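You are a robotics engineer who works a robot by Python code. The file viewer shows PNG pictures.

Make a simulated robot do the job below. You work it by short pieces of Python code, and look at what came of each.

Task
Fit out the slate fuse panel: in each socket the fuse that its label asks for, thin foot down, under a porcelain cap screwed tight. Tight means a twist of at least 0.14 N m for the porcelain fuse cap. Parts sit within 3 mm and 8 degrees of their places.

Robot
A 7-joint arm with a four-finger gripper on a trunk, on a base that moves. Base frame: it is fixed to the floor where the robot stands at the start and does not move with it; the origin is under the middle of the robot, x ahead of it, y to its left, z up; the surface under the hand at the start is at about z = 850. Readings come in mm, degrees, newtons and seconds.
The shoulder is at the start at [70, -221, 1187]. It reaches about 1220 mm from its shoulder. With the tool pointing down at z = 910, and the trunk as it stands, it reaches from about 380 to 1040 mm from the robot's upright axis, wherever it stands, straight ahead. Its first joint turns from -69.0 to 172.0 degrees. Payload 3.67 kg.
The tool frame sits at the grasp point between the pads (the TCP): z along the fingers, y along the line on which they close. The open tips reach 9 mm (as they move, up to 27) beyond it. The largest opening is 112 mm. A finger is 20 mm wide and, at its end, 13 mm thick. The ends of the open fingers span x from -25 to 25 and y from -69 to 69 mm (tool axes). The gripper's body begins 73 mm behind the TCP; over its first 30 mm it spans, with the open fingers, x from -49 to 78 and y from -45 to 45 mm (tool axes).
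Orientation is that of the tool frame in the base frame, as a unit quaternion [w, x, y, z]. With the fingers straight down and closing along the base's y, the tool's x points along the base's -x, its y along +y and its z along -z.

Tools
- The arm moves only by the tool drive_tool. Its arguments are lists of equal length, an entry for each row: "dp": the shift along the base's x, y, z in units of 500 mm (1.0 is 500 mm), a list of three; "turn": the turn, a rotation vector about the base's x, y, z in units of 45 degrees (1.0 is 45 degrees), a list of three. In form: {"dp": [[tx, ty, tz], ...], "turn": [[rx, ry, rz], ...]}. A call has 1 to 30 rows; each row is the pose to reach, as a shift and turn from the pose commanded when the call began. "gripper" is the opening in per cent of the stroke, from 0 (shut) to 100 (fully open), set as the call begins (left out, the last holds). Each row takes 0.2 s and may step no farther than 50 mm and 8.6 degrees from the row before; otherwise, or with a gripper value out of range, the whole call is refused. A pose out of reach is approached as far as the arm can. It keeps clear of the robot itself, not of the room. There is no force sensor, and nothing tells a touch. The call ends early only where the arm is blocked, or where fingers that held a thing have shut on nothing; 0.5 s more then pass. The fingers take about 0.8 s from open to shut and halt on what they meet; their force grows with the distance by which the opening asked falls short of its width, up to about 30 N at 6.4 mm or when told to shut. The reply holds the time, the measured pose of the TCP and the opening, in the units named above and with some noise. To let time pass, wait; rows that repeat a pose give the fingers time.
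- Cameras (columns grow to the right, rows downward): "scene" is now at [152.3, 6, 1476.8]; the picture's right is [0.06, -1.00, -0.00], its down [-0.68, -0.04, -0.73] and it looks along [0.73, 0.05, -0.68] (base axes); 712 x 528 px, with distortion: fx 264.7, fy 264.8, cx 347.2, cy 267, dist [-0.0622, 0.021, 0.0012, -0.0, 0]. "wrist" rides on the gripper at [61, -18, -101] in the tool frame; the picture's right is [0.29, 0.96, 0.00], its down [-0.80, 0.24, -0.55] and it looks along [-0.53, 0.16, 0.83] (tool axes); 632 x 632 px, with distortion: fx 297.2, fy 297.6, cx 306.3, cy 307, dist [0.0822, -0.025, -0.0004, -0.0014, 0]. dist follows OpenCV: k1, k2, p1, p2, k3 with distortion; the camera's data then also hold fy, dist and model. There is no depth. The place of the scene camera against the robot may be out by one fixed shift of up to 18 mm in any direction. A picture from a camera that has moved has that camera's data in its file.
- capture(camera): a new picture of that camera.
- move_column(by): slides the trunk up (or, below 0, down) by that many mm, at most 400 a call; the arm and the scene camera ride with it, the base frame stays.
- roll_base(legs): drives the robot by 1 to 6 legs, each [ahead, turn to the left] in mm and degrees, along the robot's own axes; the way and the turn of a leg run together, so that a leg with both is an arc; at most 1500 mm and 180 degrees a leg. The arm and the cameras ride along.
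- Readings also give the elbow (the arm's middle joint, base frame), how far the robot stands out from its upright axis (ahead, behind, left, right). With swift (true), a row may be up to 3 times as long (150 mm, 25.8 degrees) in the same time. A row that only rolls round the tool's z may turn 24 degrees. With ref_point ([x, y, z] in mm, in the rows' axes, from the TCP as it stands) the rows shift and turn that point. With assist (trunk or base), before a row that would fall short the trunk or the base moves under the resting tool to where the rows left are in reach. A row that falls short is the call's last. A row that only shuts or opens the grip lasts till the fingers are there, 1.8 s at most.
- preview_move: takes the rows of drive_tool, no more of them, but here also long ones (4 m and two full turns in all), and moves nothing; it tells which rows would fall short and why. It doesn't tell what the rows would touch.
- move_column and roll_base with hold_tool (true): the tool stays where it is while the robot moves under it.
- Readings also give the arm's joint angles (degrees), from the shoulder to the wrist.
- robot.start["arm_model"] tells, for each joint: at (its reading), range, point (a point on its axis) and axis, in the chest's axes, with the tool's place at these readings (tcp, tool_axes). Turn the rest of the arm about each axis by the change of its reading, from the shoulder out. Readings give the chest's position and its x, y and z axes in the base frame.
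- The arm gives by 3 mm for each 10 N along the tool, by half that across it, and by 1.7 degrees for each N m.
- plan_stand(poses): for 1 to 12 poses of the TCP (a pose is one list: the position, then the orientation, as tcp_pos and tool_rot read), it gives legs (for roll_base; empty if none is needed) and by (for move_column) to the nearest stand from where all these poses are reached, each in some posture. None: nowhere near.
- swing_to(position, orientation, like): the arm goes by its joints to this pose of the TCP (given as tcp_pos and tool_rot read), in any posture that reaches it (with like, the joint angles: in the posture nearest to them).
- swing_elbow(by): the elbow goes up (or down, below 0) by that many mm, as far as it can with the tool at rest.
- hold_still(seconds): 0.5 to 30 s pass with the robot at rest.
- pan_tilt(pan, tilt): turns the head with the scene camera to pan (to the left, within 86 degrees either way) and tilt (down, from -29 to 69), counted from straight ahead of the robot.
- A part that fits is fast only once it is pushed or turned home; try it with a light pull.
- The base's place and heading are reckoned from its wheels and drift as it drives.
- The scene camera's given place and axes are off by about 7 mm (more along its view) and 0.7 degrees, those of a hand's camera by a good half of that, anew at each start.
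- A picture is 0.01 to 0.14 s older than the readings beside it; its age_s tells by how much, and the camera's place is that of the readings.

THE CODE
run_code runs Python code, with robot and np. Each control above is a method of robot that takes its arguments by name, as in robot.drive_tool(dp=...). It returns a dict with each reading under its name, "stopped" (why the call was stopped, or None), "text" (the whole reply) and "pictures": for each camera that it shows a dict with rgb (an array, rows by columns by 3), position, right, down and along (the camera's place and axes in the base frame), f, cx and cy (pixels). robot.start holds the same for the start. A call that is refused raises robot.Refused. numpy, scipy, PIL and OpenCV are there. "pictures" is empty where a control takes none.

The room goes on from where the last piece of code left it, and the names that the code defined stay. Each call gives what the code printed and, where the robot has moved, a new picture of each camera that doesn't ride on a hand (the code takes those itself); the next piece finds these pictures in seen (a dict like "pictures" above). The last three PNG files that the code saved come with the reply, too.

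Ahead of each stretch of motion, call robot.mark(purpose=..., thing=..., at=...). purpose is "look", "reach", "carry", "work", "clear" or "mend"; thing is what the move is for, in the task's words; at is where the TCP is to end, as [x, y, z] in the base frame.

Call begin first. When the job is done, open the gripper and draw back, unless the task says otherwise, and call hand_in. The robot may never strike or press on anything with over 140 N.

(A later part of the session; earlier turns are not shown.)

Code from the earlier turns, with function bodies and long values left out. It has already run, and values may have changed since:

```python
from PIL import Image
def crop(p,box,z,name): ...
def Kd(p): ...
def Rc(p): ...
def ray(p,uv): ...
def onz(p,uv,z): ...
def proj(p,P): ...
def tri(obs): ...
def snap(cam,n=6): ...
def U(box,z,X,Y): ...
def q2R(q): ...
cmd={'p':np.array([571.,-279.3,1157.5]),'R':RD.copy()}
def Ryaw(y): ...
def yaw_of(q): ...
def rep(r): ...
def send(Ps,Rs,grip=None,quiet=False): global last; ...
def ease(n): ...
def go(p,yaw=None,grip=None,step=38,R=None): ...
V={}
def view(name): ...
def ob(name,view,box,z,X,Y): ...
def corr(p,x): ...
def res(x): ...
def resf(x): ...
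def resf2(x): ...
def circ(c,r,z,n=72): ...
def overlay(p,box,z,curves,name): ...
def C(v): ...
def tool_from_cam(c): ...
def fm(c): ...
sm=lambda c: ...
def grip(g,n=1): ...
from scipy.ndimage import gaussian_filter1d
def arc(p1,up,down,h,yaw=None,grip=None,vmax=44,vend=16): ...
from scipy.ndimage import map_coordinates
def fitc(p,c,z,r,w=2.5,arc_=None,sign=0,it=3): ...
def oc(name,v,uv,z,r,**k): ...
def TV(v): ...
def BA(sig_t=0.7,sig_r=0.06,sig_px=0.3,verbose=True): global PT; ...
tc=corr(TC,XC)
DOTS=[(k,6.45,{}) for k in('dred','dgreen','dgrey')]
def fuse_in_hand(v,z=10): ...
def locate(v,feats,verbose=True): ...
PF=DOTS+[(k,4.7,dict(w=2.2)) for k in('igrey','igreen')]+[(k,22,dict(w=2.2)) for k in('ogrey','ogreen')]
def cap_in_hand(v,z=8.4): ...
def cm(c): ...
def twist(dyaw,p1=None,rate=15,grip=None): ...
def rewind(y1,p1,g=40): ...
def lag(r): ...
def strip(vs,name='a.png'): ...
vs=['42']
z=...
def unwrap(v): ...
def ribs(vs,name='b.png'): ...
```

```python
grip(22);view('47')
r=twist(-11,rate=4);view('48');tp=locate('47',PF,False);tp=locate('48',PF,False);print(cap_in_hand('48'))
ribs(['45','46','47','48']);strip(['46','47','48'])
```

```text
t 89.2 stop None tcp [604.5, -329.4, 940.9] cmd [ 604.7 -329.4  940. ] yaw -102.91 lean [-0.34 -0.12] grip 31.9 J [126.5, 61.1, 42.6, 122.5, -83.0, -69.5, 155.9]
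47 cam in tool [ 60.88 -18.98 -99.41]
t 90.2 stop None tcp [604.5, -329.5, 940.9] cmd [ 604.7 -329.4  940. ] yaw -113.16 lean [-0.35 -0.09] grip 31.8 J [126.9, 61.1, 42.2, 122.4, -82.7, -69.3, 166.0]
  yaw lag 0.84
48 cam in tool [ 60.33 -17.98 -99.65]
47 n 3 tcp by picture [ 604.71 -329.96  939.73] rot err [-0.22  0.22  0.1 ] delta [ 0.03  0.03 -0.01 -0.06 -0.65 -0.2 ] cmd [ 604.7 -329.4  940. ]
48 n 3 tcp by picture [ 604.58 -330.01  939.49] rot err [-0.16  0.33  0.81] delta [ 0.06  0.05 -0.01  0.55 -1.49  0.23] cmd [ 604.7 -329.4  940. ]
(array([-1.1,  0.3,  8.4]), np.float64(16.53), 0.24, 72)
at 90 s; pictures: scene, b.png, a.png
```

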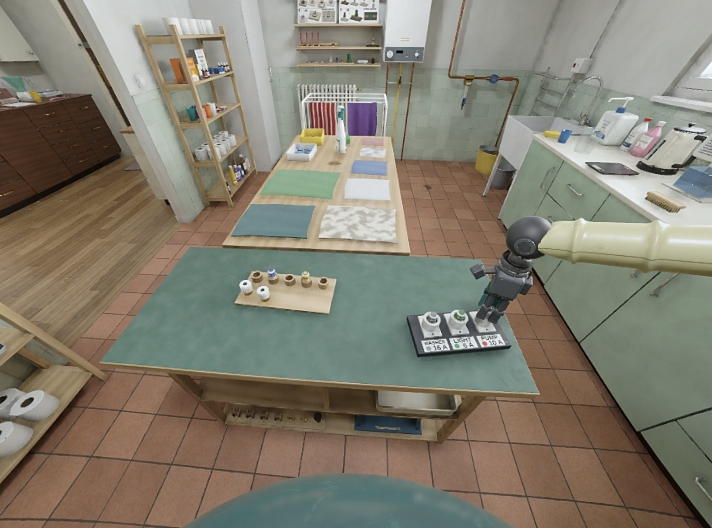

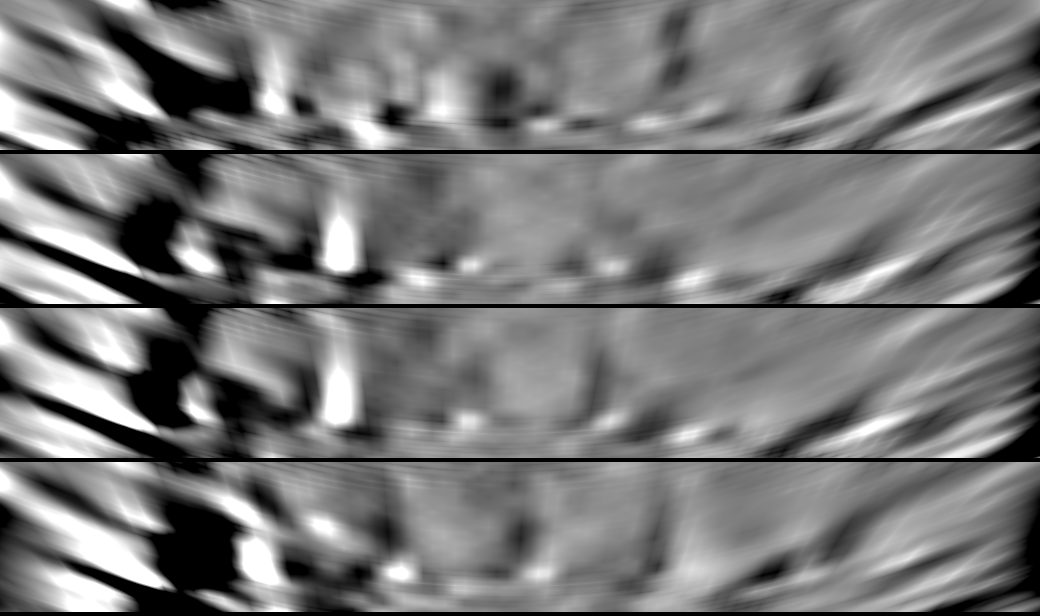

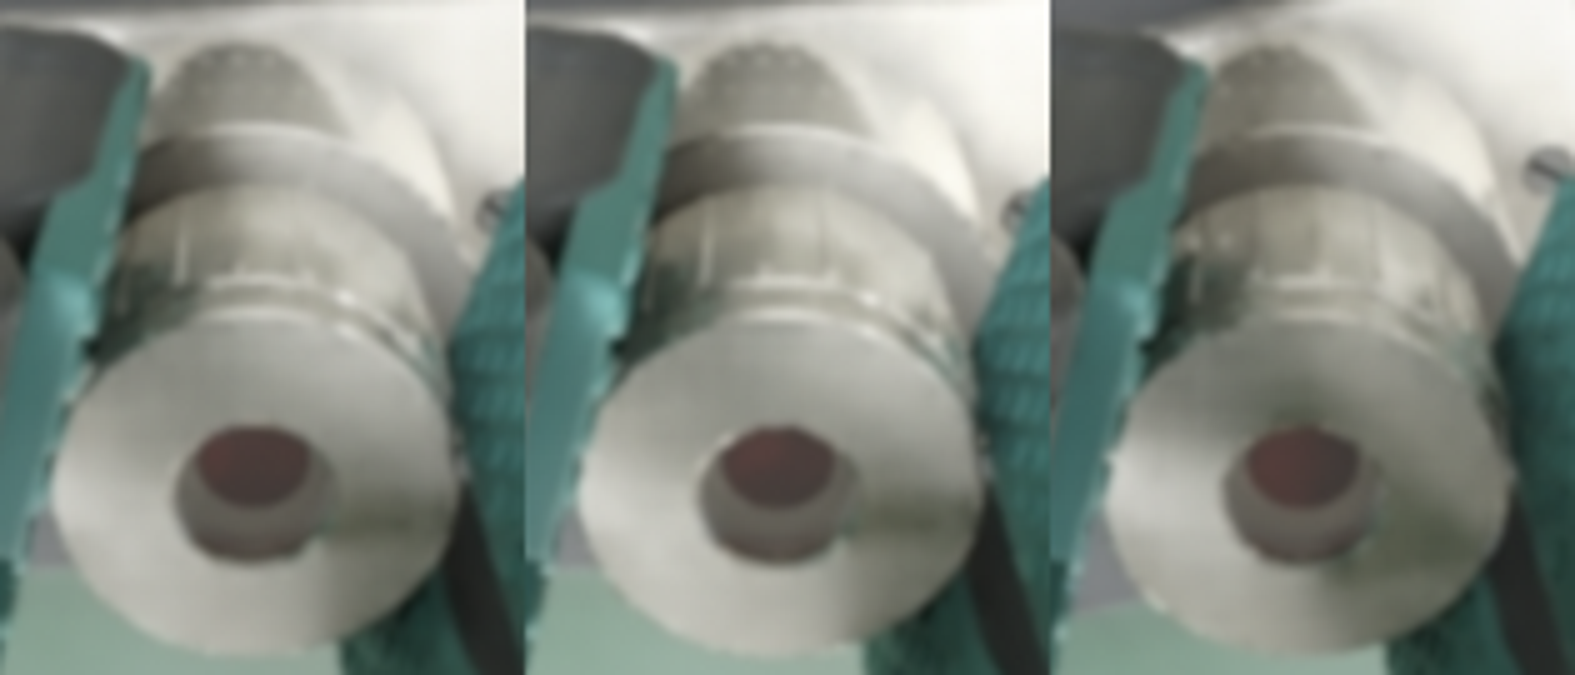

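```python
robot.mark(purpose='clear',thing='porcelain cap',at=list(map(float,cmd['p'])))
grip(46)
robot.mark(purpose='reach',thing='porcelain cap',at=[657.1,296.2,907.6])
r=arc([657.3,296,942],42,12,1025,yaw=70);print(r['text'])
view('49');crop(V['49'],(0,0,632,500),2,'a.png')
BF=[(k,4.7,dict(w=2.5)) for k in('fblue','fyel')]+[(k,6.3,dict(sign=1,w=3)) for k in('cap1','cap2')]
tp=locate('49',BF)
```

```text
t 90.9 stop None tcp [604.5, -329.9, 940.9] cmd [ 604.7 -329.4  940. ] yaw -113.83 lean [-0.19 -0.13] grip 51.6 J [127.0, 61.1, 42.1, 122.4, -82.7, -69.3, 166.4]
t 96.7 stop None tcp [656.3, 297.6, 941.5] cmd [657.3 296.  942. ] yaw 70.21 lean [0.03 0.16] grip 51.6 J [101.3, -2.4, 74.4, 85.8, -77.1, -74.9, 14.8]
clock: 96.7
tcp_pos: [656.3, 297.6, 941.5]
tool_rot: [0.001, -0.575, 0.818, 0.001]
grip_width: 51.6
joint angles: [101.3, -2.4, 74.4, 85.8, -77.1, -74.9, 14.8]
elbow: [581.0, -161.1, 1277.8]
joints allow a turn about the tool's z of: [170.0, -180.0]
trunk travel left (down, up): [-635.0, 205.0]
robot x, y, heading: [-1.7, -0.2, 0.1]
stands out: [707.0, 280.0, 349.0, 300.0]
chest position: [-0.5, 0.2, 1187.3]
chest axes: [[1.0, 0.0001, -0.0001], [-0.0001, 1.0, 0.0], [0.0001, 0.0, 1.0]]
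head pan, tilt: [3.6, 42.7]
49 cam in tool [  61.64  -17.77 -101.18]
  fblue [-0.04  0.02  0.  ] (np.float64(4.7), 0.07, 72) True
  cap1 [0.14 0.08 0.  ] (np.float64(6.22), 0.05, 72) True
  cap2 [-0.03 -0.08  0.  ] (np.float64(6.16), 0.08, 72) True
49 n 3 tcp by picture [654.57 298.69 943.25] rot err [ 0.2  -0.03  0.24] delta [ 0.    0.   -0.01 -0.82  0.   -1.42] cmd [657.3 296.  942. ]
at 97 s; pictures: scene, a.png
```

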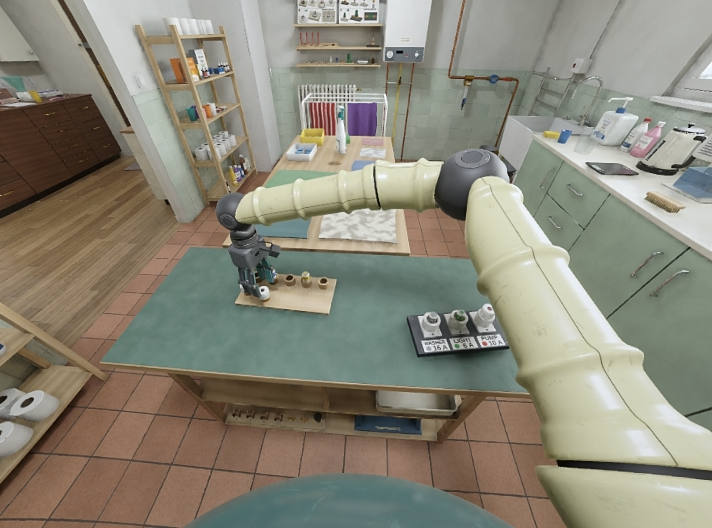

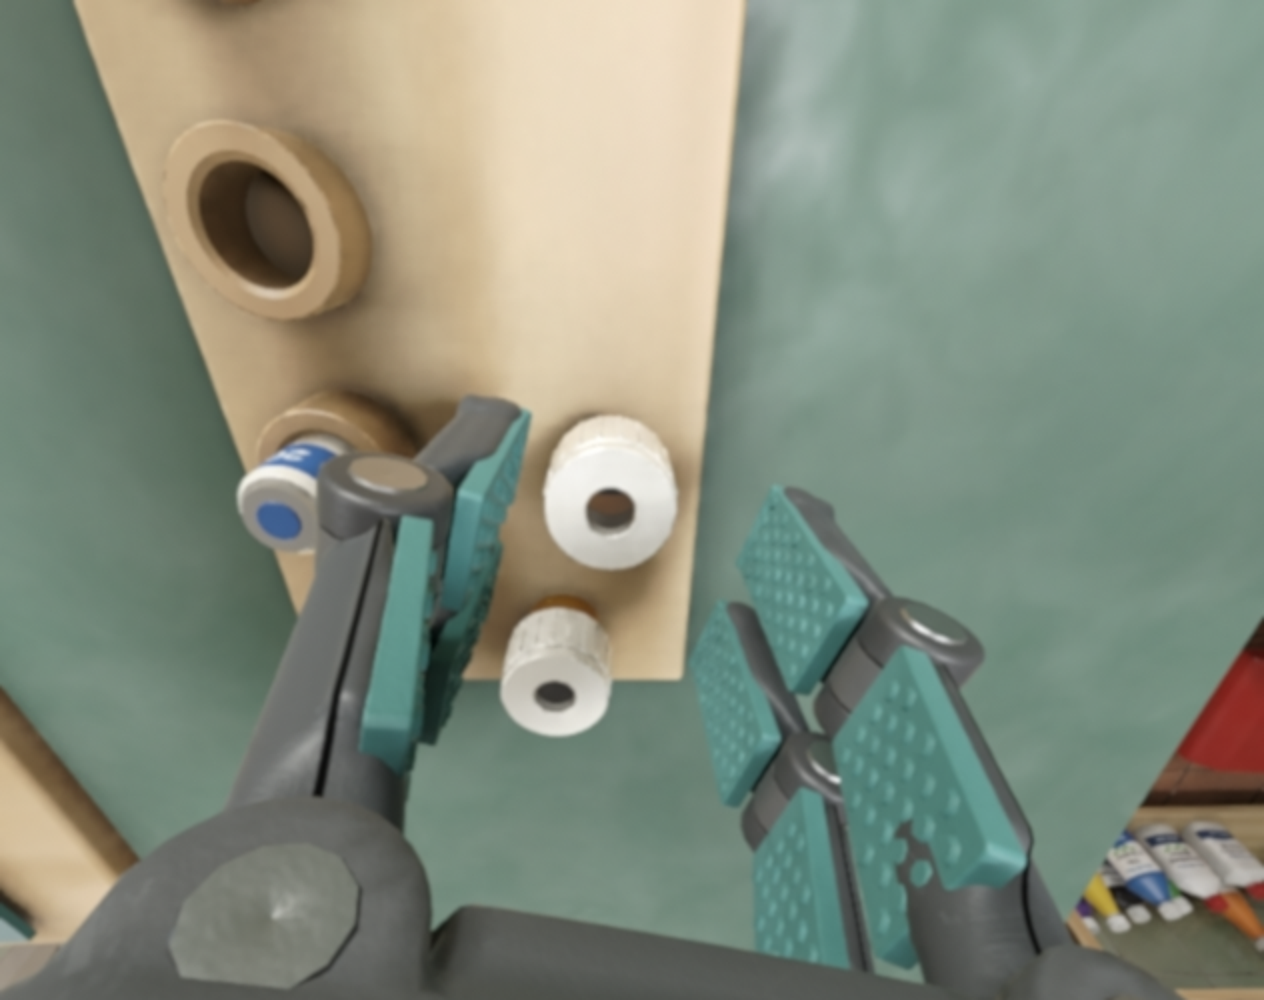

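```python
go([658.7,294.7,907.0],step=16)
view('50');tp=locate('50',BF,False)
e=PT['cap2'][:2]-tp[:2];print(e)
if np.linalg.norm(e)>2: go(cmd['p']+np.r_[e,0])
r=grip(26.5);assert 30.5<r['grip_width']<35
view('51');hz=tp[2]-898.6;print(hz,cap_in_hand('51'))
tgt=np.array([593,-255.8,990]);yw=212
print(robot.preview_move(dp=[[0,0,.2],list((tgt-cmd['p'])/1000+[0,0,.1]),list((tgt-cmd['p'])/500)],turn=[[0,0,0],[0,0,(yw-70)/90],[0,0,(yw-70)/45]])['text'])
robot.mark(purpose='carry',thing='porcelain cap',at=[593.1,-255.8,953])
r=arc([592.8,-255.0,988],45,20,1035,yaw=yw);print(r['text'])
PT['kred']=np.r_[PT['sred'][:2],932.5]
PF=DOTS+[('igrey',4.7,dict(w=2.5)),('ogrey',22,dict(w=2.5))]
view('52');crop(V['52'],(0,0,632,500),2,'a.png');print(cap_in_hand('52'));tp=locate('52',PF)
```

```text
t 97.8 stop None tcp [660.4, 295.2, 906.7] cmd [658.7 294.7 907. ] yaw 70.05 lean [-0.04  0.25] grip 51.6 J [99.2, -2.7, 72.6, 85.2, -78.8, -73.0, 14.7]
50 cam in tool [  61.59  -17.18 -100.58]
50 n 3 tcp by picture [658.01 296.47 908.07] rot err [0.27 0.01 0.05] delta [ 0.03  0.02 -0.01 -0.73  0.19 -1.66] cmd [658.7 294.7 907. ]
[-0.95 -0.22]
t 98.3 stop None tcp [659.5, 295.8, 907.0] cmd [658.7 294.7 907. ] yaw 70.05 lean [-0.04  0.25] grip 30.9 J [99.3, -2.7, 72.6, 85.3, -78.8, -73.0, 14.8]
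51 cam in tool [  61.79  -17.78 -102.88]
9.472917395734157 (array([ 1.23, -0.42,  8.4 ]), np.float64(16.1), 0.19, 72)
every row is in reach
t 103.0 stop None tcp [591.4, -254.7, 989.0] cmd [ 592.8 -255.   988. ] yaw -147.59 lean [-0.14  0.08] grip 30.9 J [101.6, 62.1, 79.4, 125.5, -85.7, -86.6, -149.5]
clock: 103.0
tcp_pos: [591.4, -254.7, 989.0]
tool_rot: [-0.001, 0.96, 0.279, -0.001]
grip_width: 30.9
joint angles: [101.6, 62.1, 79.4, 125.5, -85.7, -86.6, -149.5]
elbow: [342.8, -662.8, 1236.8]
joints allow a turn about the tool's z of: [320.0, -20.0]
trunk travel left (down, up): [-635.0, 205.0]
robot x, y, heading: [-1.7, -0.2, 0.1]
stands out: [657.0, 280.0, 300.0, 748.0]
chest position: [1.0, -0.4, 1188.7]
chest axes: [[1.0, 0.0, -0.0001], [0.0, 1.0, 0.0006], [0.0001, -0.0006, 1.0]]
head pan, tilt: [3.6, 42.7]
52 cam in tool [  61.32  -18.33 -102.34]
(array([ 0.69, -0.47,  8.4 ]), np.float64(16.01), 0.21, 72)
  dred [-0.59 -0.36  0.  ] (np.float64(4.34), 0.62, 72) False
  dgreen [-0.31 -0.06  0.  ] (np.float64(6.1), 0.91, 72) False
  dgrey [0.   0.17 0.  ] (np.float64(6.43), 0.02, 72) True
  igrey [ 0.05 -0.09  0.  ] (np.float64(4.58), 0.06, 72) True
  ogrey [-0.03  0.01  0.  ] (np.float64(22.18), 0.13, 71) True
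52 n 3 tcp by picture [ 591.88 -254.81  990.85] rot err [-0.06  0.06  0.22] delta [-0.03  0.08 -0.03  0.28 -1.11 -0.35] cmd [ 592.8 -255.   988. ]
at 103 s; pictures: scene, a.png
```

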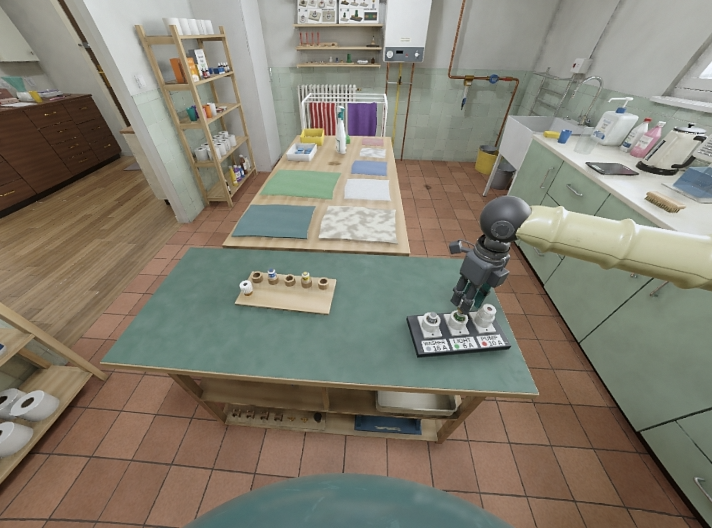

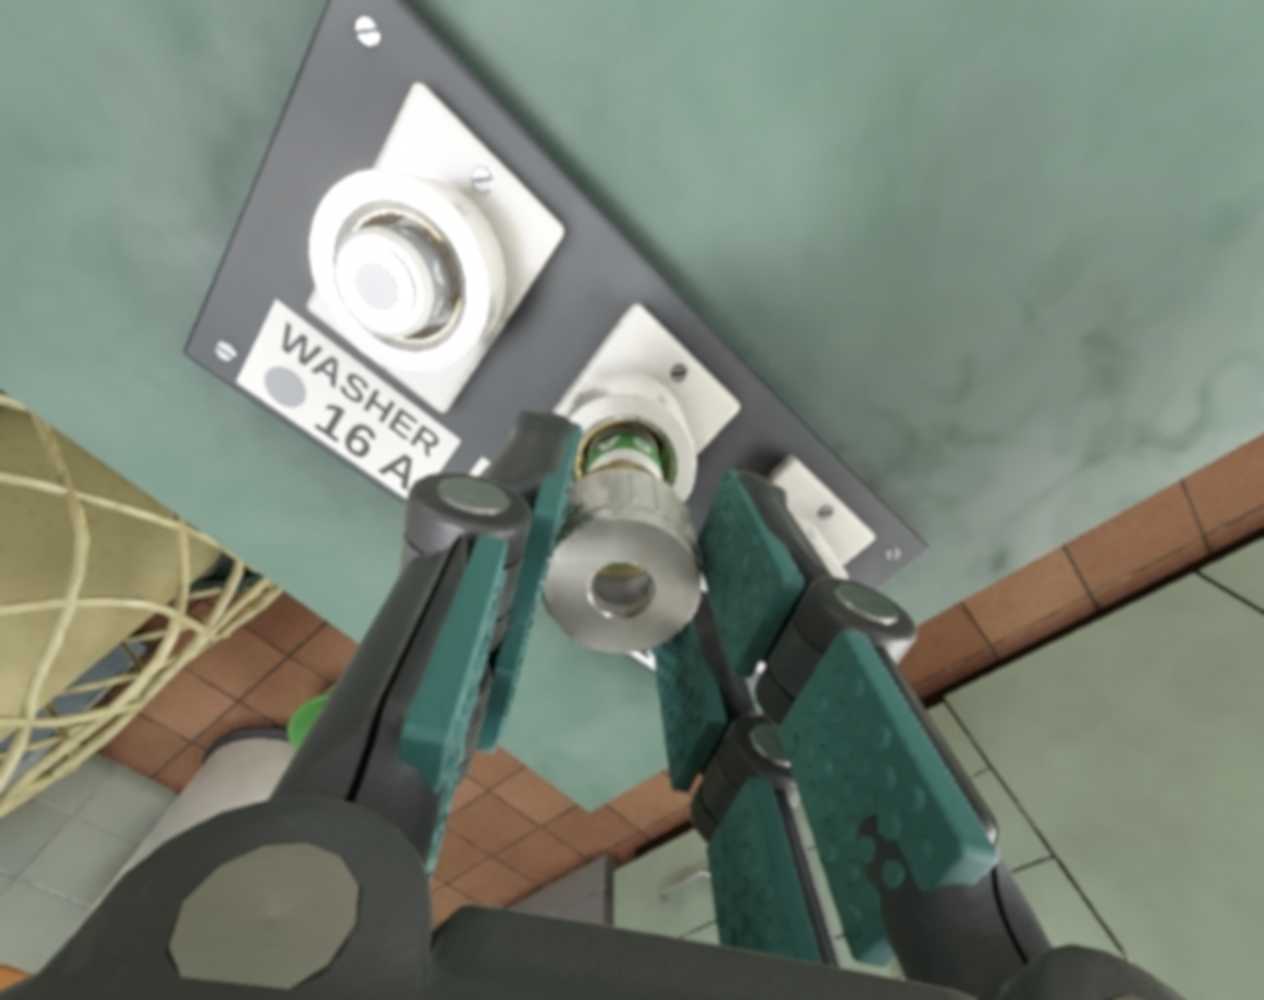

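```python
go([593.4,-255.7,978.5],step=10)
view('53');tp=locate('53',PF,False)
e=np.array([592.8,-255.8])-tp[:2];print(e)
assert np.linalg.norm(e)<1.6
go(np.r_[cmd['p'][:2]+e*.8,952.0],step=6)
view('54');tp=locate('54',PF,False);print(cap_in_hand('54'))
strip(['52','53','54'])
```

```text
t 103.6 stop None tcp [593.2, -256.9, 979.1] cmd [ 593.4 -255.7  978.5] yaw -147.84 lean [0.08 0.14] grip 30.9 J [101.1, 62.2, 78.6, 125.4, -86.7, -85.7, -149.6]
53 cam in tool [  62.03  -18.94 -101.02]
53 n 3 tcp by picture [ 593.04 -257.12  979.44] rot err [-0.01  0.09  0.2 ] delta [-0.04  0.1  -0.02 -0.7  -0.78  0.04] cmd [ 593.4 -255.7  978.5]
[-0.24  1.32]
t 104.9 stop None tcp [593.1, -256.4, 953.4] cmd [ 593.21 -254.65  952.  ] yaw -147.84 lean [-0.03  0.11] grip 31.6 J [98.4, 62.0, 78.2, 125.3, -89.2, -84.1, -149.4]
54 cam in tool [  60.98  -18.94 -101.93]
54 n 4 tcp by picture [ 592.89 -255.95  954.26] rot err [0.08 0.11 0.28] delta [-0.02  0.07 -0.05  0.39 -1.35  0.26] cmd [ 593.21 -254.65  952.  ]
(array([ 0.86, -0.5 ,  8.4 ]), np.float64(15.99), 0.27, 71)
at 105 s; pictures: scene, a.png
```

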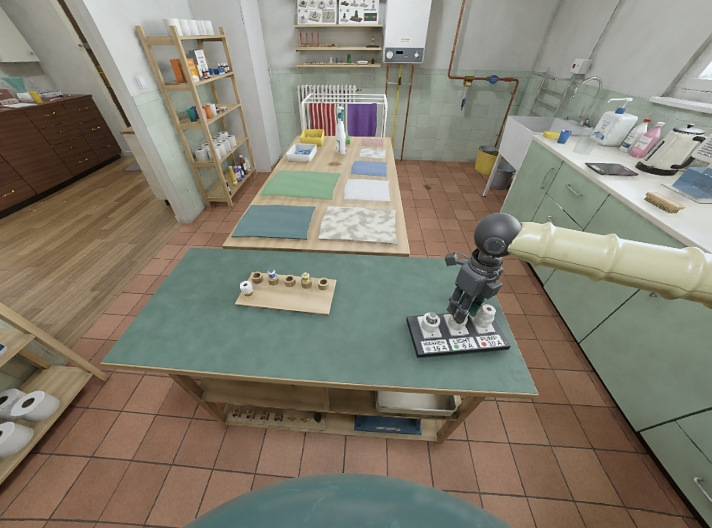

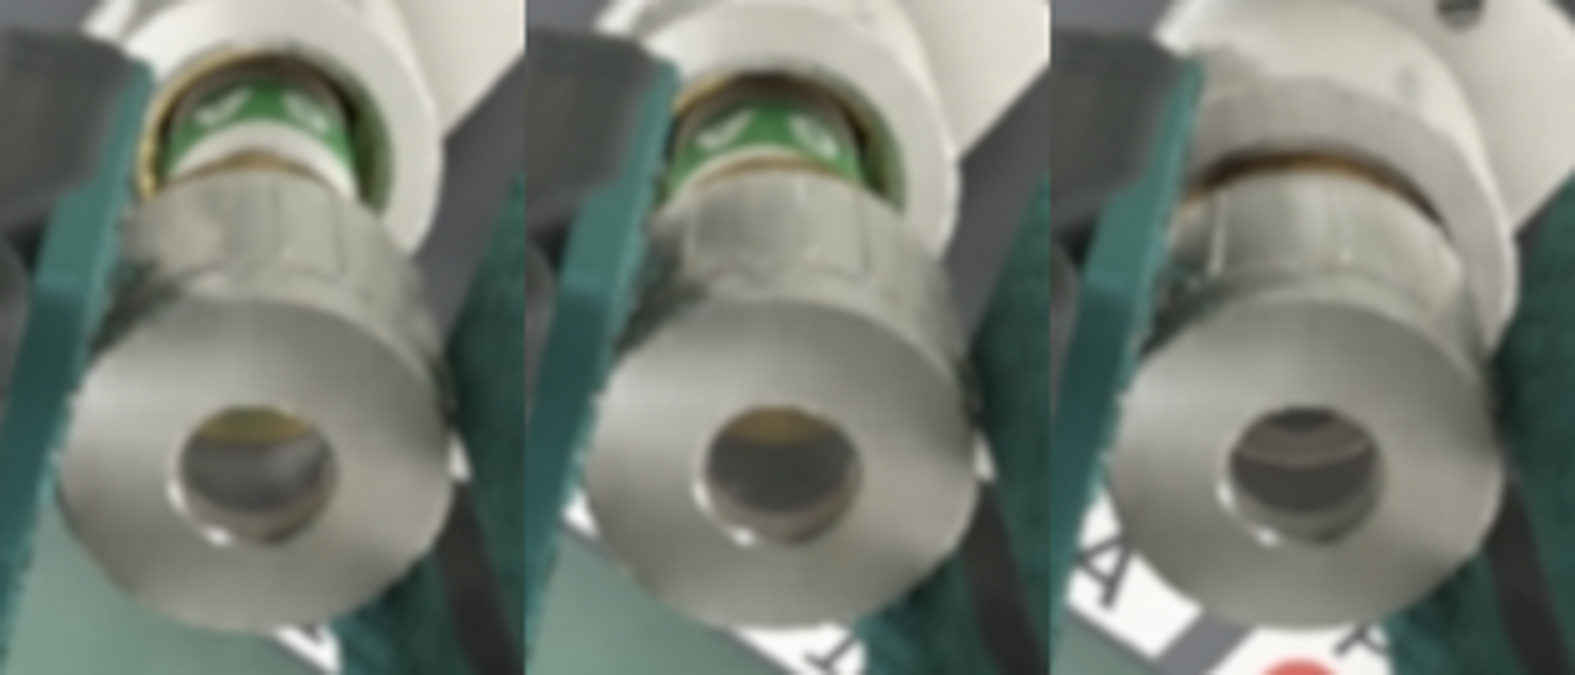

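```python
robot.mark(purpose='work',thing='porcelain cap',at=[593.1,-255.8,941])
def captop(v,tp):
    c=cap_in_hand(v)[0];o=tc['position'];t=(0.0-o[0])/(c[0]-o[0]);return tp[2]-(o+(c-o)*t)[2]
print(captop('54',tp))
r=twist(-316,[593.2,-255.2,948.3],rate=17)
view('55');tp=locate('55',PF,False);print(cap_in_hand('55'),captop('55',tp))
strip(['54','55']);ribs(['54','55'])
```

```text
944.3478642785462
t 109.1 stop None tcp [591.9, -255.2, 949.7] cmd [ 593.2 -255.2  948.3] yaw -104.06 lean [ 0.19 -0.43] grip 31.6 J [100.5, 61.7, 76.0, 125.5, -89.0, -83.5, 167.2]
  yaw lag -0.06
55 cam in tool [ 59.66 -17.17 -99.98]
55 n 3 tcp by picture [ 593.08 -255.65  949.47] rot err [-0.42 -0.07  0.2 ] delta [-0.09  0.08 -0.19  1.32 -1.33 -0.7 ] cmd [ 593.2 -255.2  948.3]
(array([0.09, 0.08, 8.4 ]), np.float64(16.45), 0.18, 72) 940.9176739191655
at 109 s; pictures: scene, a.png, b.png
```

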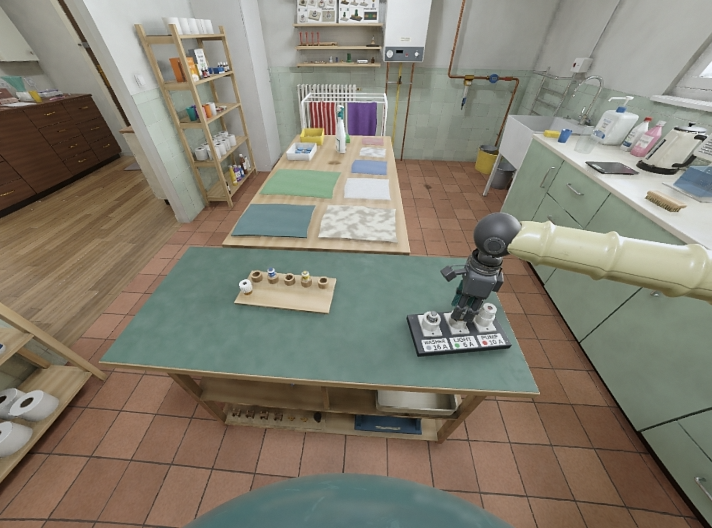

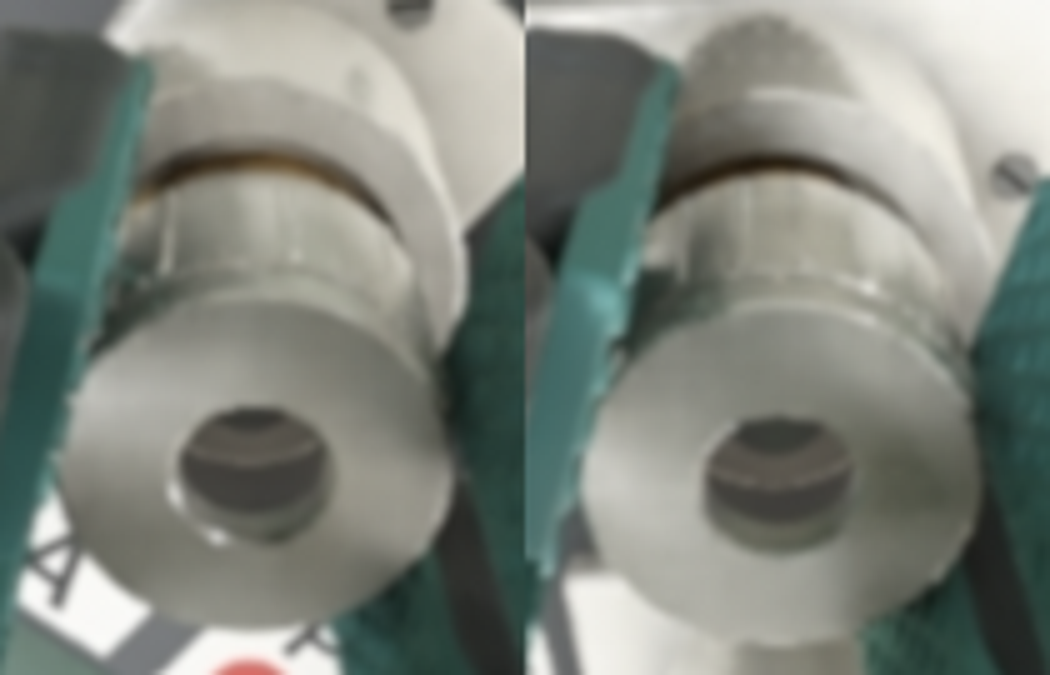

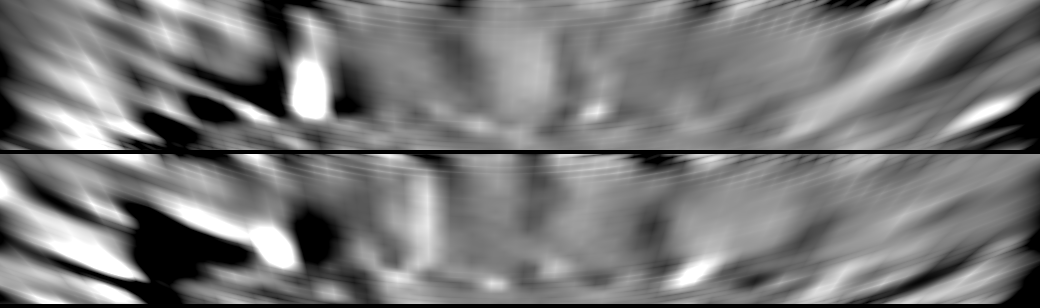

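```python
S=np.array([593.2,-255.3]);top=940.9;n=56;vs=[]
for i in range(2):
    r=rewind(216,np.r_[S,top+8.3]);assert not r['stopped']
    grip(24.5);view(str(n));vs.append(str(n));n+=1
    r=twist(-318,np.r_[S,top+8.3-4.2],rate=17)
    v=str(n);n+=1;view(v);vs.append(v);tp=locate(v,PF,False);t2=captop(v,tp);print('top',t2)
    if lag(r)>.5 or r['stopped'] or top-t2<2.3: break
    top-=3.6
strip(vs);ribs(vs)
```

```text
t 113.0 stop None tcp [592.1, -256.9, 948.6] cmd [ 593.2 -255.3  949.2] yaw -143.89 lean [-0.11 -0.04] grip 45.4 J [99.2, 62.0, 77.0, 125.4, -89.3, -83.7, -153.3]
t 113.9 stop None tcp [593.8, -256.0, 950.2] cmd [ 593.2 -255.3  949.2] yaw -143.64 lean [-0.14  0.07] grip 32.5 J [99.3, 62.0, 77.0, 125.4, -89.1, -83.6, -153.4]
56 cam in tool [ 59.1  -18.12 -99.23]
t 118.2 stop None tcp [592.5, -255.2, 946.7] cmd [ 593.2 -255.3  945. ] yaw -102.18 lean [-0.03 -0.32] grip 31.9 J [99.8, 61.8, 76.0, 125.5, -89.5, -83.2, 165.2]
  yaw lag -0.18
57 cam in tool [ 59.78 -18.49 -99.95]
57 n 3 tcp by picture [ 593.07 -255.81  946.37] rot err [-0.37 -0.03  0.13] delta [-0.11  0.11 -0.25  0.87 -0.97 -0.56] cmd [ 593.2 -255.3  945. ]
top 937.4935521048598
t 122.2 stop None tcp [592.5, -256.3, 946.5] cmd [ 593.2 -255.3  945.6] yaw -143.75 lean [-0.11 -0.04] grip 44.3 J [99.9, 61.8, 76.2, 125.5, -89.1, -83.3, -153.1]
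t 122.9 stop None tcp [593.5, -254.8, 947.2] cmd [ 593.2 -255.3  945.6] yaw -143.75 lean [ 0.04 -0.11] grip 31.4 J [100.0, 61.8, 76.1, 125.5, -89.1, -83.3, -153.1]
58 cam in tool [  59.92  -18.2  -100.57]
t 127.1 stop None tcp [592.3, -255.8, 943.4] cmd [ 593.2 -255.3  941.4] yaw -101.77 lean [-0.07  0.09] grip 31.4 J [99.1, 61.9, 76.5, 125.3, -89.5, -83.0, 164.7]
  yaw lag 0.23
59 cam in tool [  60.9   -17.82 -100.5 ]
59 n 3 tcp by picture [ 593.25 -255.74  943.41] rot err [-0.03  0.17  0.33] delta [-0.07  0.09 -0.18  0.74 -0.94 -0.29] cmd [ 593.2 -255.3  941.4]
top 934.5448441373003
at 127 s; pictures: scene, a.png, b.png
```

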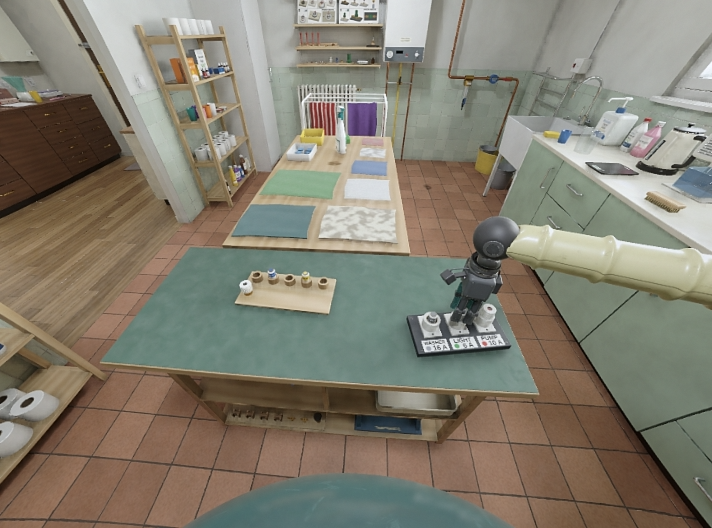

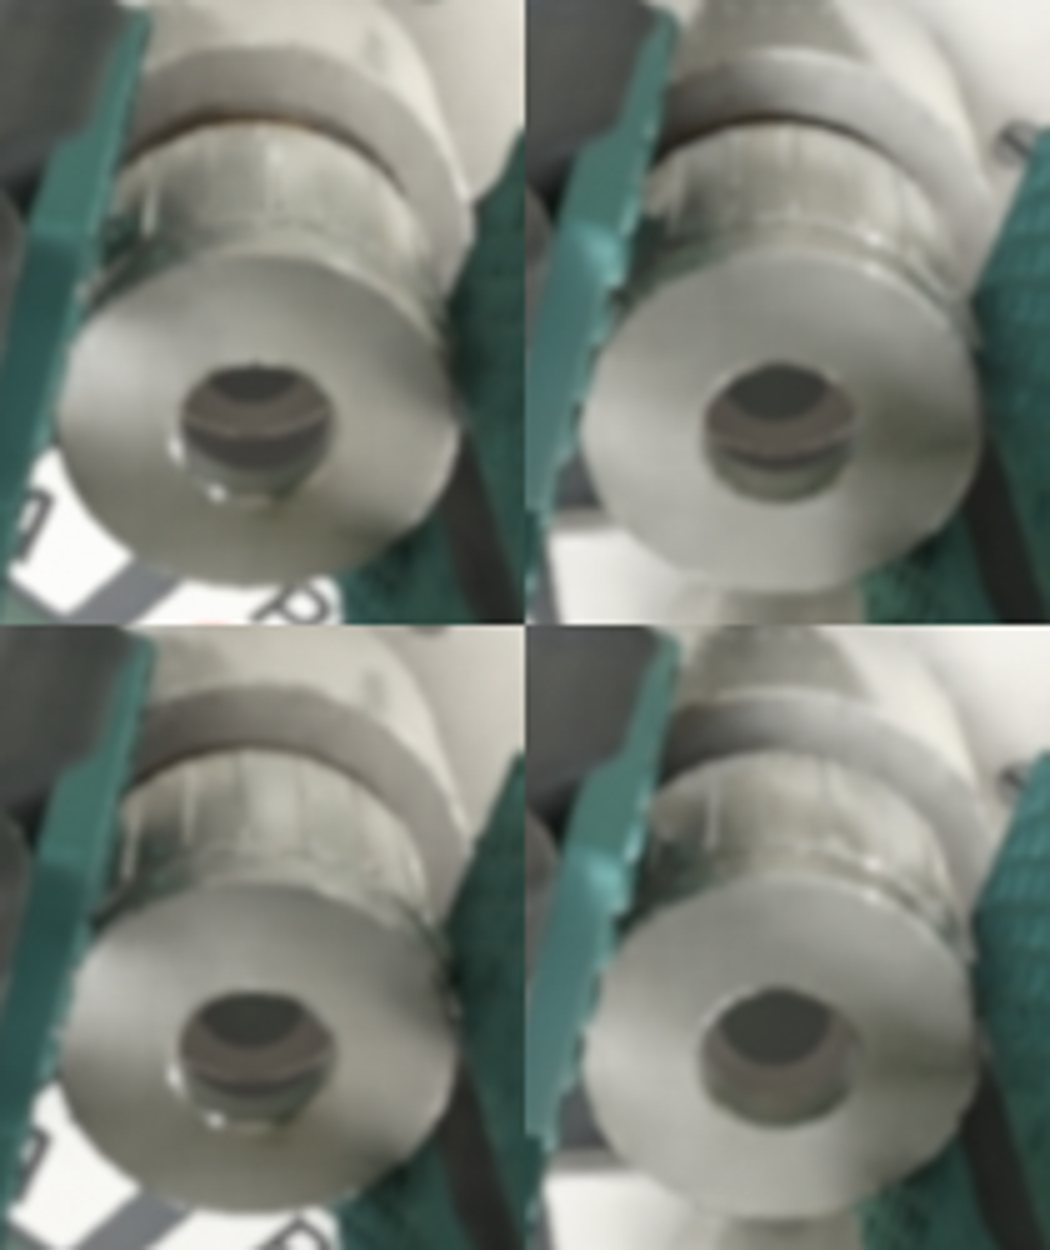

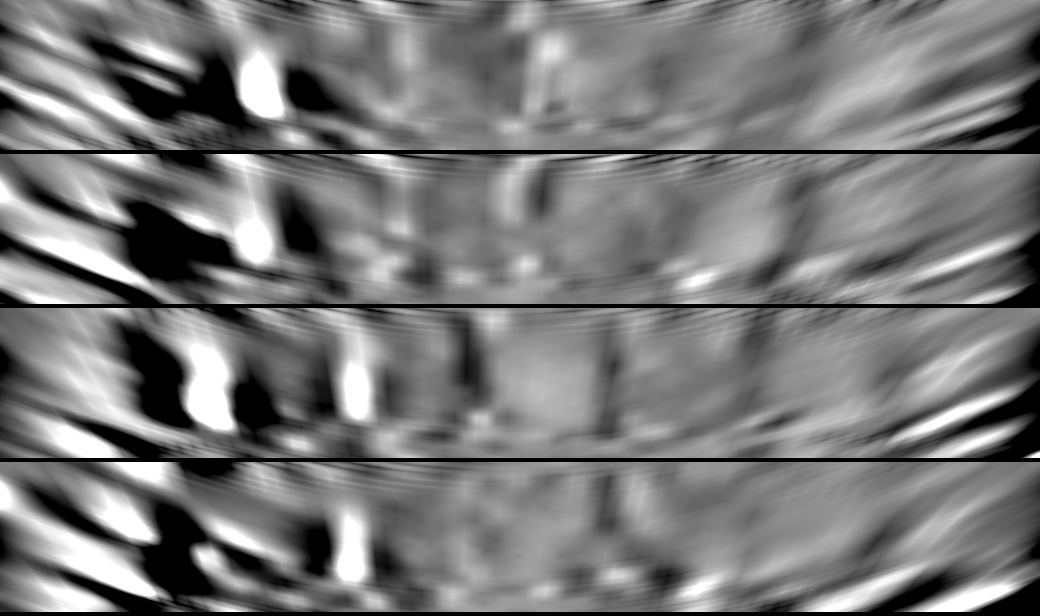

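```python
print(captop('48',tool_from_cam(C('48'))[0]),captop('41',tool_from_cam(C('41'))[0]))
r=rewind(90,np.r_[S,942.0])
grip(22);view('60')
r=twist(-140,np.r_[S,940.6],rate=12);view('61');tp=locate('61',PF,False);print(captop('61',tp))
strip(['60','61']);ribs(['60','61'])
```

```text
932.9464267693518 934.116900128497
t 129.8 stop None tcp [594.1, -255.9, 941.0] cmd [ 593.2 -255.3  942. ] yaw 90.49 lean [-0.16  0.32] grip 44.8 J [98.7, 62.0, 76.7, 125.3, -89.8, -82.8, -27.7]
t 130.4 stop None tcp [593.2, -256.1, 943.0] cmd [ 593.2 -255.3  942. ] yaw 90.00 lean [ 0. -0.] grip 32.1 J [98.8, 61.9, 76.6, 125.3, -89.8, -83.0, -27.2]
60 cam in tool [  62.3  -19.6 -100.5]
t 133.2 stop None tcp [592.2, -256.5, 941.2] cmd [ 593.2 -255.3  940.6] yaw -49.69 lean [0.2  0.16] grip 31.7 J [98.6, 62.0, 76.7, 125.5, -90.2, -82.8, 112.7]
  yaw lag 0.31
61 cam in tool [  61.2   -17.91 -100.69]
61 n 4 tcp by picture [ 593.53 -255.56  940.76] rot err [0.02 0.01 0.68] delta [-0.01  0.08 -0.42 -0.33 -0.12  0.12] cmd [ 593.2 -255.3  940.6]
933.1903554266946
at 133 s; pictures: scene, a.png, b.png
```

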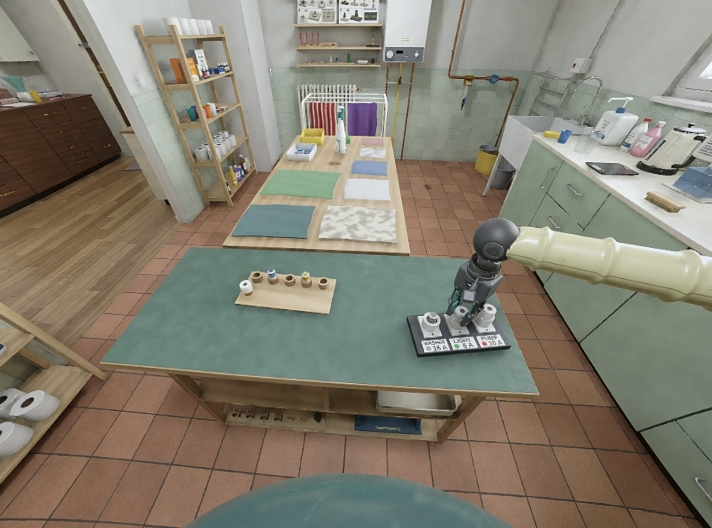

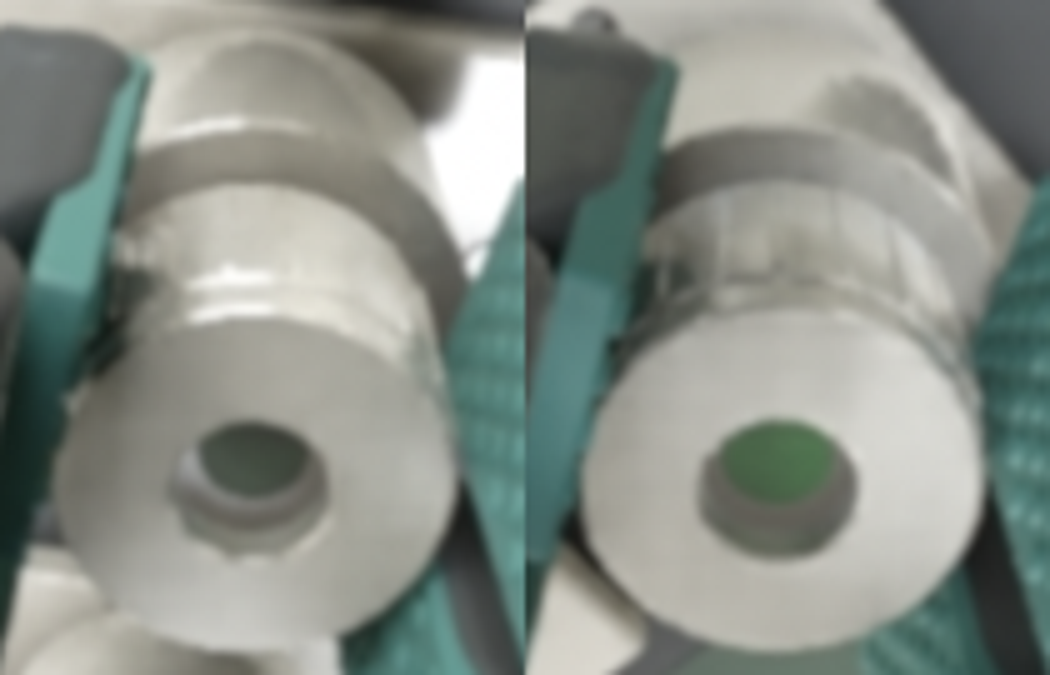

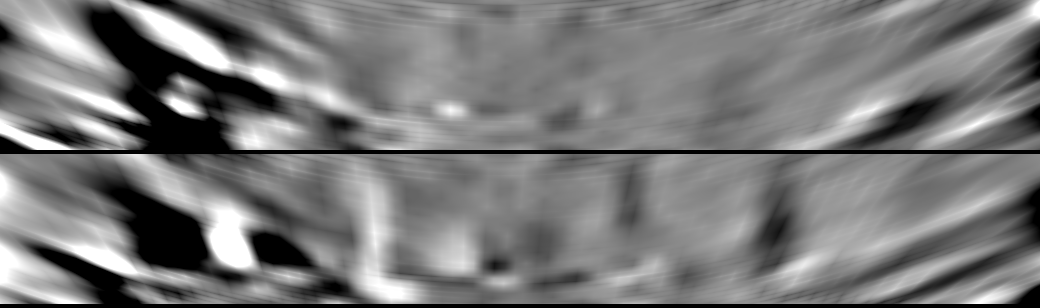

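```python
r=twist(-13,rate=5);view('62');tp=locate('62',PF,False);print(captop('62',tp))
strip(['61','62']);ribs(['61','62'])
```

```text
t 134.1 stop None tcp [592.3, -256.4, 941.1] cmd [ 593.2 -255.3  940.6] yaw -61.85 lean [ 0.35 -0.08] grip 31.7 J [99.3, 61.8, 75.8, 125.5, -90.1, -82.6, 125.0]
  yaw lag 1.15
62 cam in tool [ 61.27 -18.57 -99.84]
62 n 4 tcp by picture [ 593.34 -255.54  940.52] rot err [-0.21 -0.21  1.28] delta [-0.01  0.02 -0.06  0.23  0.37 -0.49] cmd [ 593.2 -255.3  940.6]
933.1143449599372
at 134 s; pictures: scene, a.png, b.png
```

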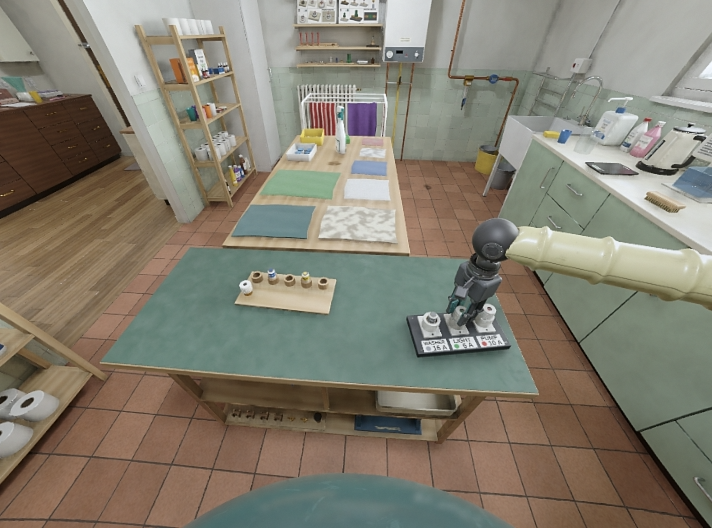

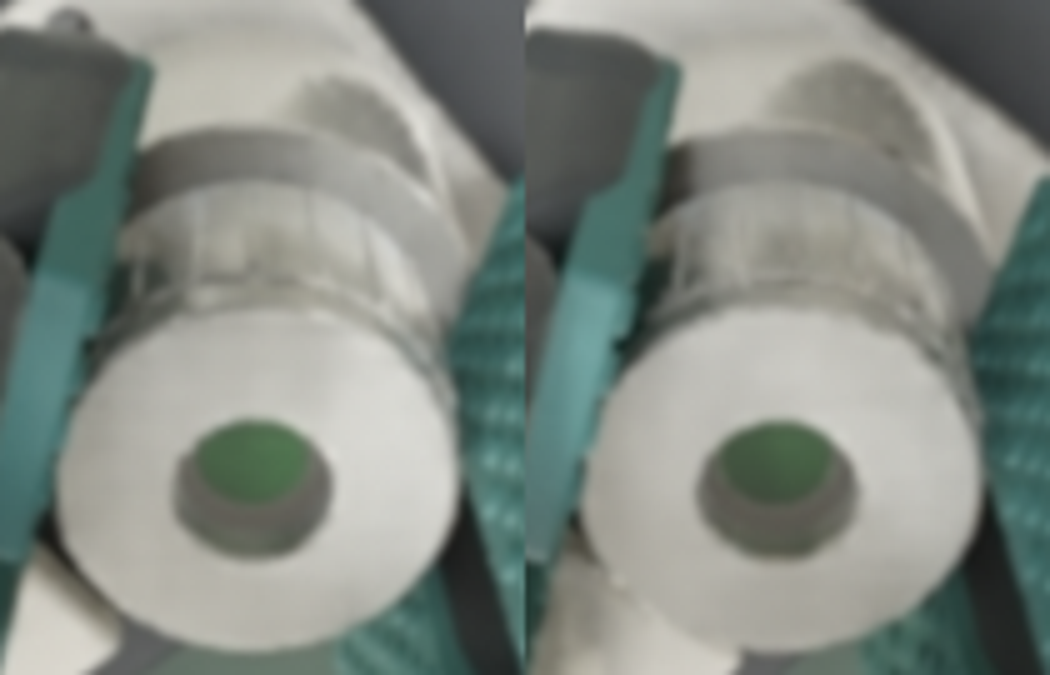

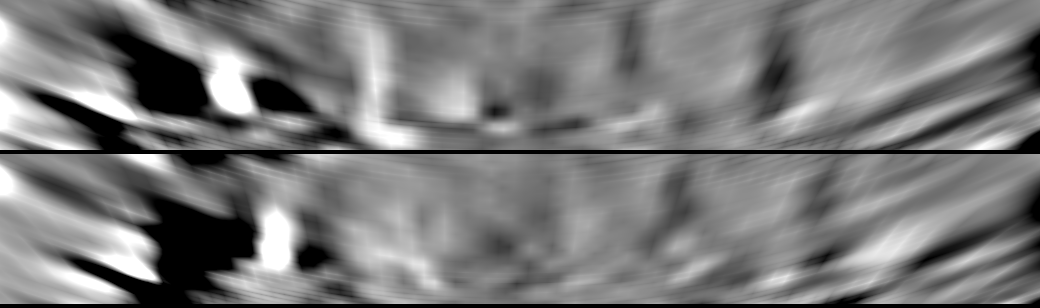

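```python
tgt=np.array([678.4,356,942]);yw=15
print(robot.preview_move(dp=[[0,0,.18],list((tgt-cmd['p'])/500+[0,0,.1]),list((tgt-cmd['p'])/500+[0,0,-.07])],turn=[[0,0,0],[0,0,(yw+63)/45],[0,0,(yw+63)/45]])['text'])
robot.mark(purpose='clear',thing='porcelain cap',at=list(map(float,cmd['p'])))
grip(46)
robot.mark(purpose='reach',thing='porcelain cap',at=[677.4,357.2,907.6])
r=arc(tgt,42,12,1025,yaw=yw);print(r['text'])
view('63');crop(V['63'],(0,0,632,500),2,'a.png')
BF=[(k,4.7,dict(w=2.5)) for k in('fblue','fyel')]+[(k,6.3,dict(sign=1,w=3)) for k in('cap1',)]
tp=locate('63',BF)
```

```text
every row is in reach
t 134.6 stop None tcp [593.7, -254.9, 940.1] cmd [ 593.2 -255.3  940.6] yaw -62.67 lean [0.31 0.08] grip 51.5 J [99.3, 61.7, 75.8, 125.5, -90.1, -82.5, 126.0]
t 139.2 stop None tcp [679.4, 353.4, 942.6] cmd [678.4 356.  942. ] yaw 14.93 lean [ 0.13 -0.1 ] grip 51.5 J [93.4, -7.9, 83.0, 74.9, -85.0, -83.8, 67.5]
clock: 139.2
tcp_pos: [679.4, 353.4, 942.6]
tool_rot: [0.001, -0.13, 0.992, -0.001]
grip_width: 51.5
joint angles: [93.4, -7.9, 83.0, 74.9, -85.0, -83.8, 67.5]
elbow: [580.9, -114.9, 1212.8]
joints allow a turn about the tool's z of: [100.0, -240.0]
trunk travel left (down, up): [-635.0, 205.0]
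robot x, y, heading: [-1.7, -0.2, 0.1]
stands out: [731.0, 280.0, 405.0, 300.0]
chest position: [1.1, -1.9, 1187.2]
chest axes: [[1.0, 0.0001, -0.0002], [-0.0001, 1.0, 0.0001], [0.0002, -0.0001, 1.0]]
head pan, tilt: [3.6, 42.7]
63 cam in tool [ 61.89 -18.34 -99.67]
  fblue [-0.85  0.52  0.  ] (np.float64(4.67), 0.06, 72) True
  cap1 [-0.   -0.01  0.  ] (np.float64(6.22), 0.04, 72) True
63 n 2 tcp by picture [678.28 355.54 943.08] rot err [-0.2  -0.22 -0.04] delta [-0.01  0.01 -0.05 -0.07  1.17 -1.7 ] cmd [678.4 356.  942. ]
at 139 s; pictures: scene, a.png
```

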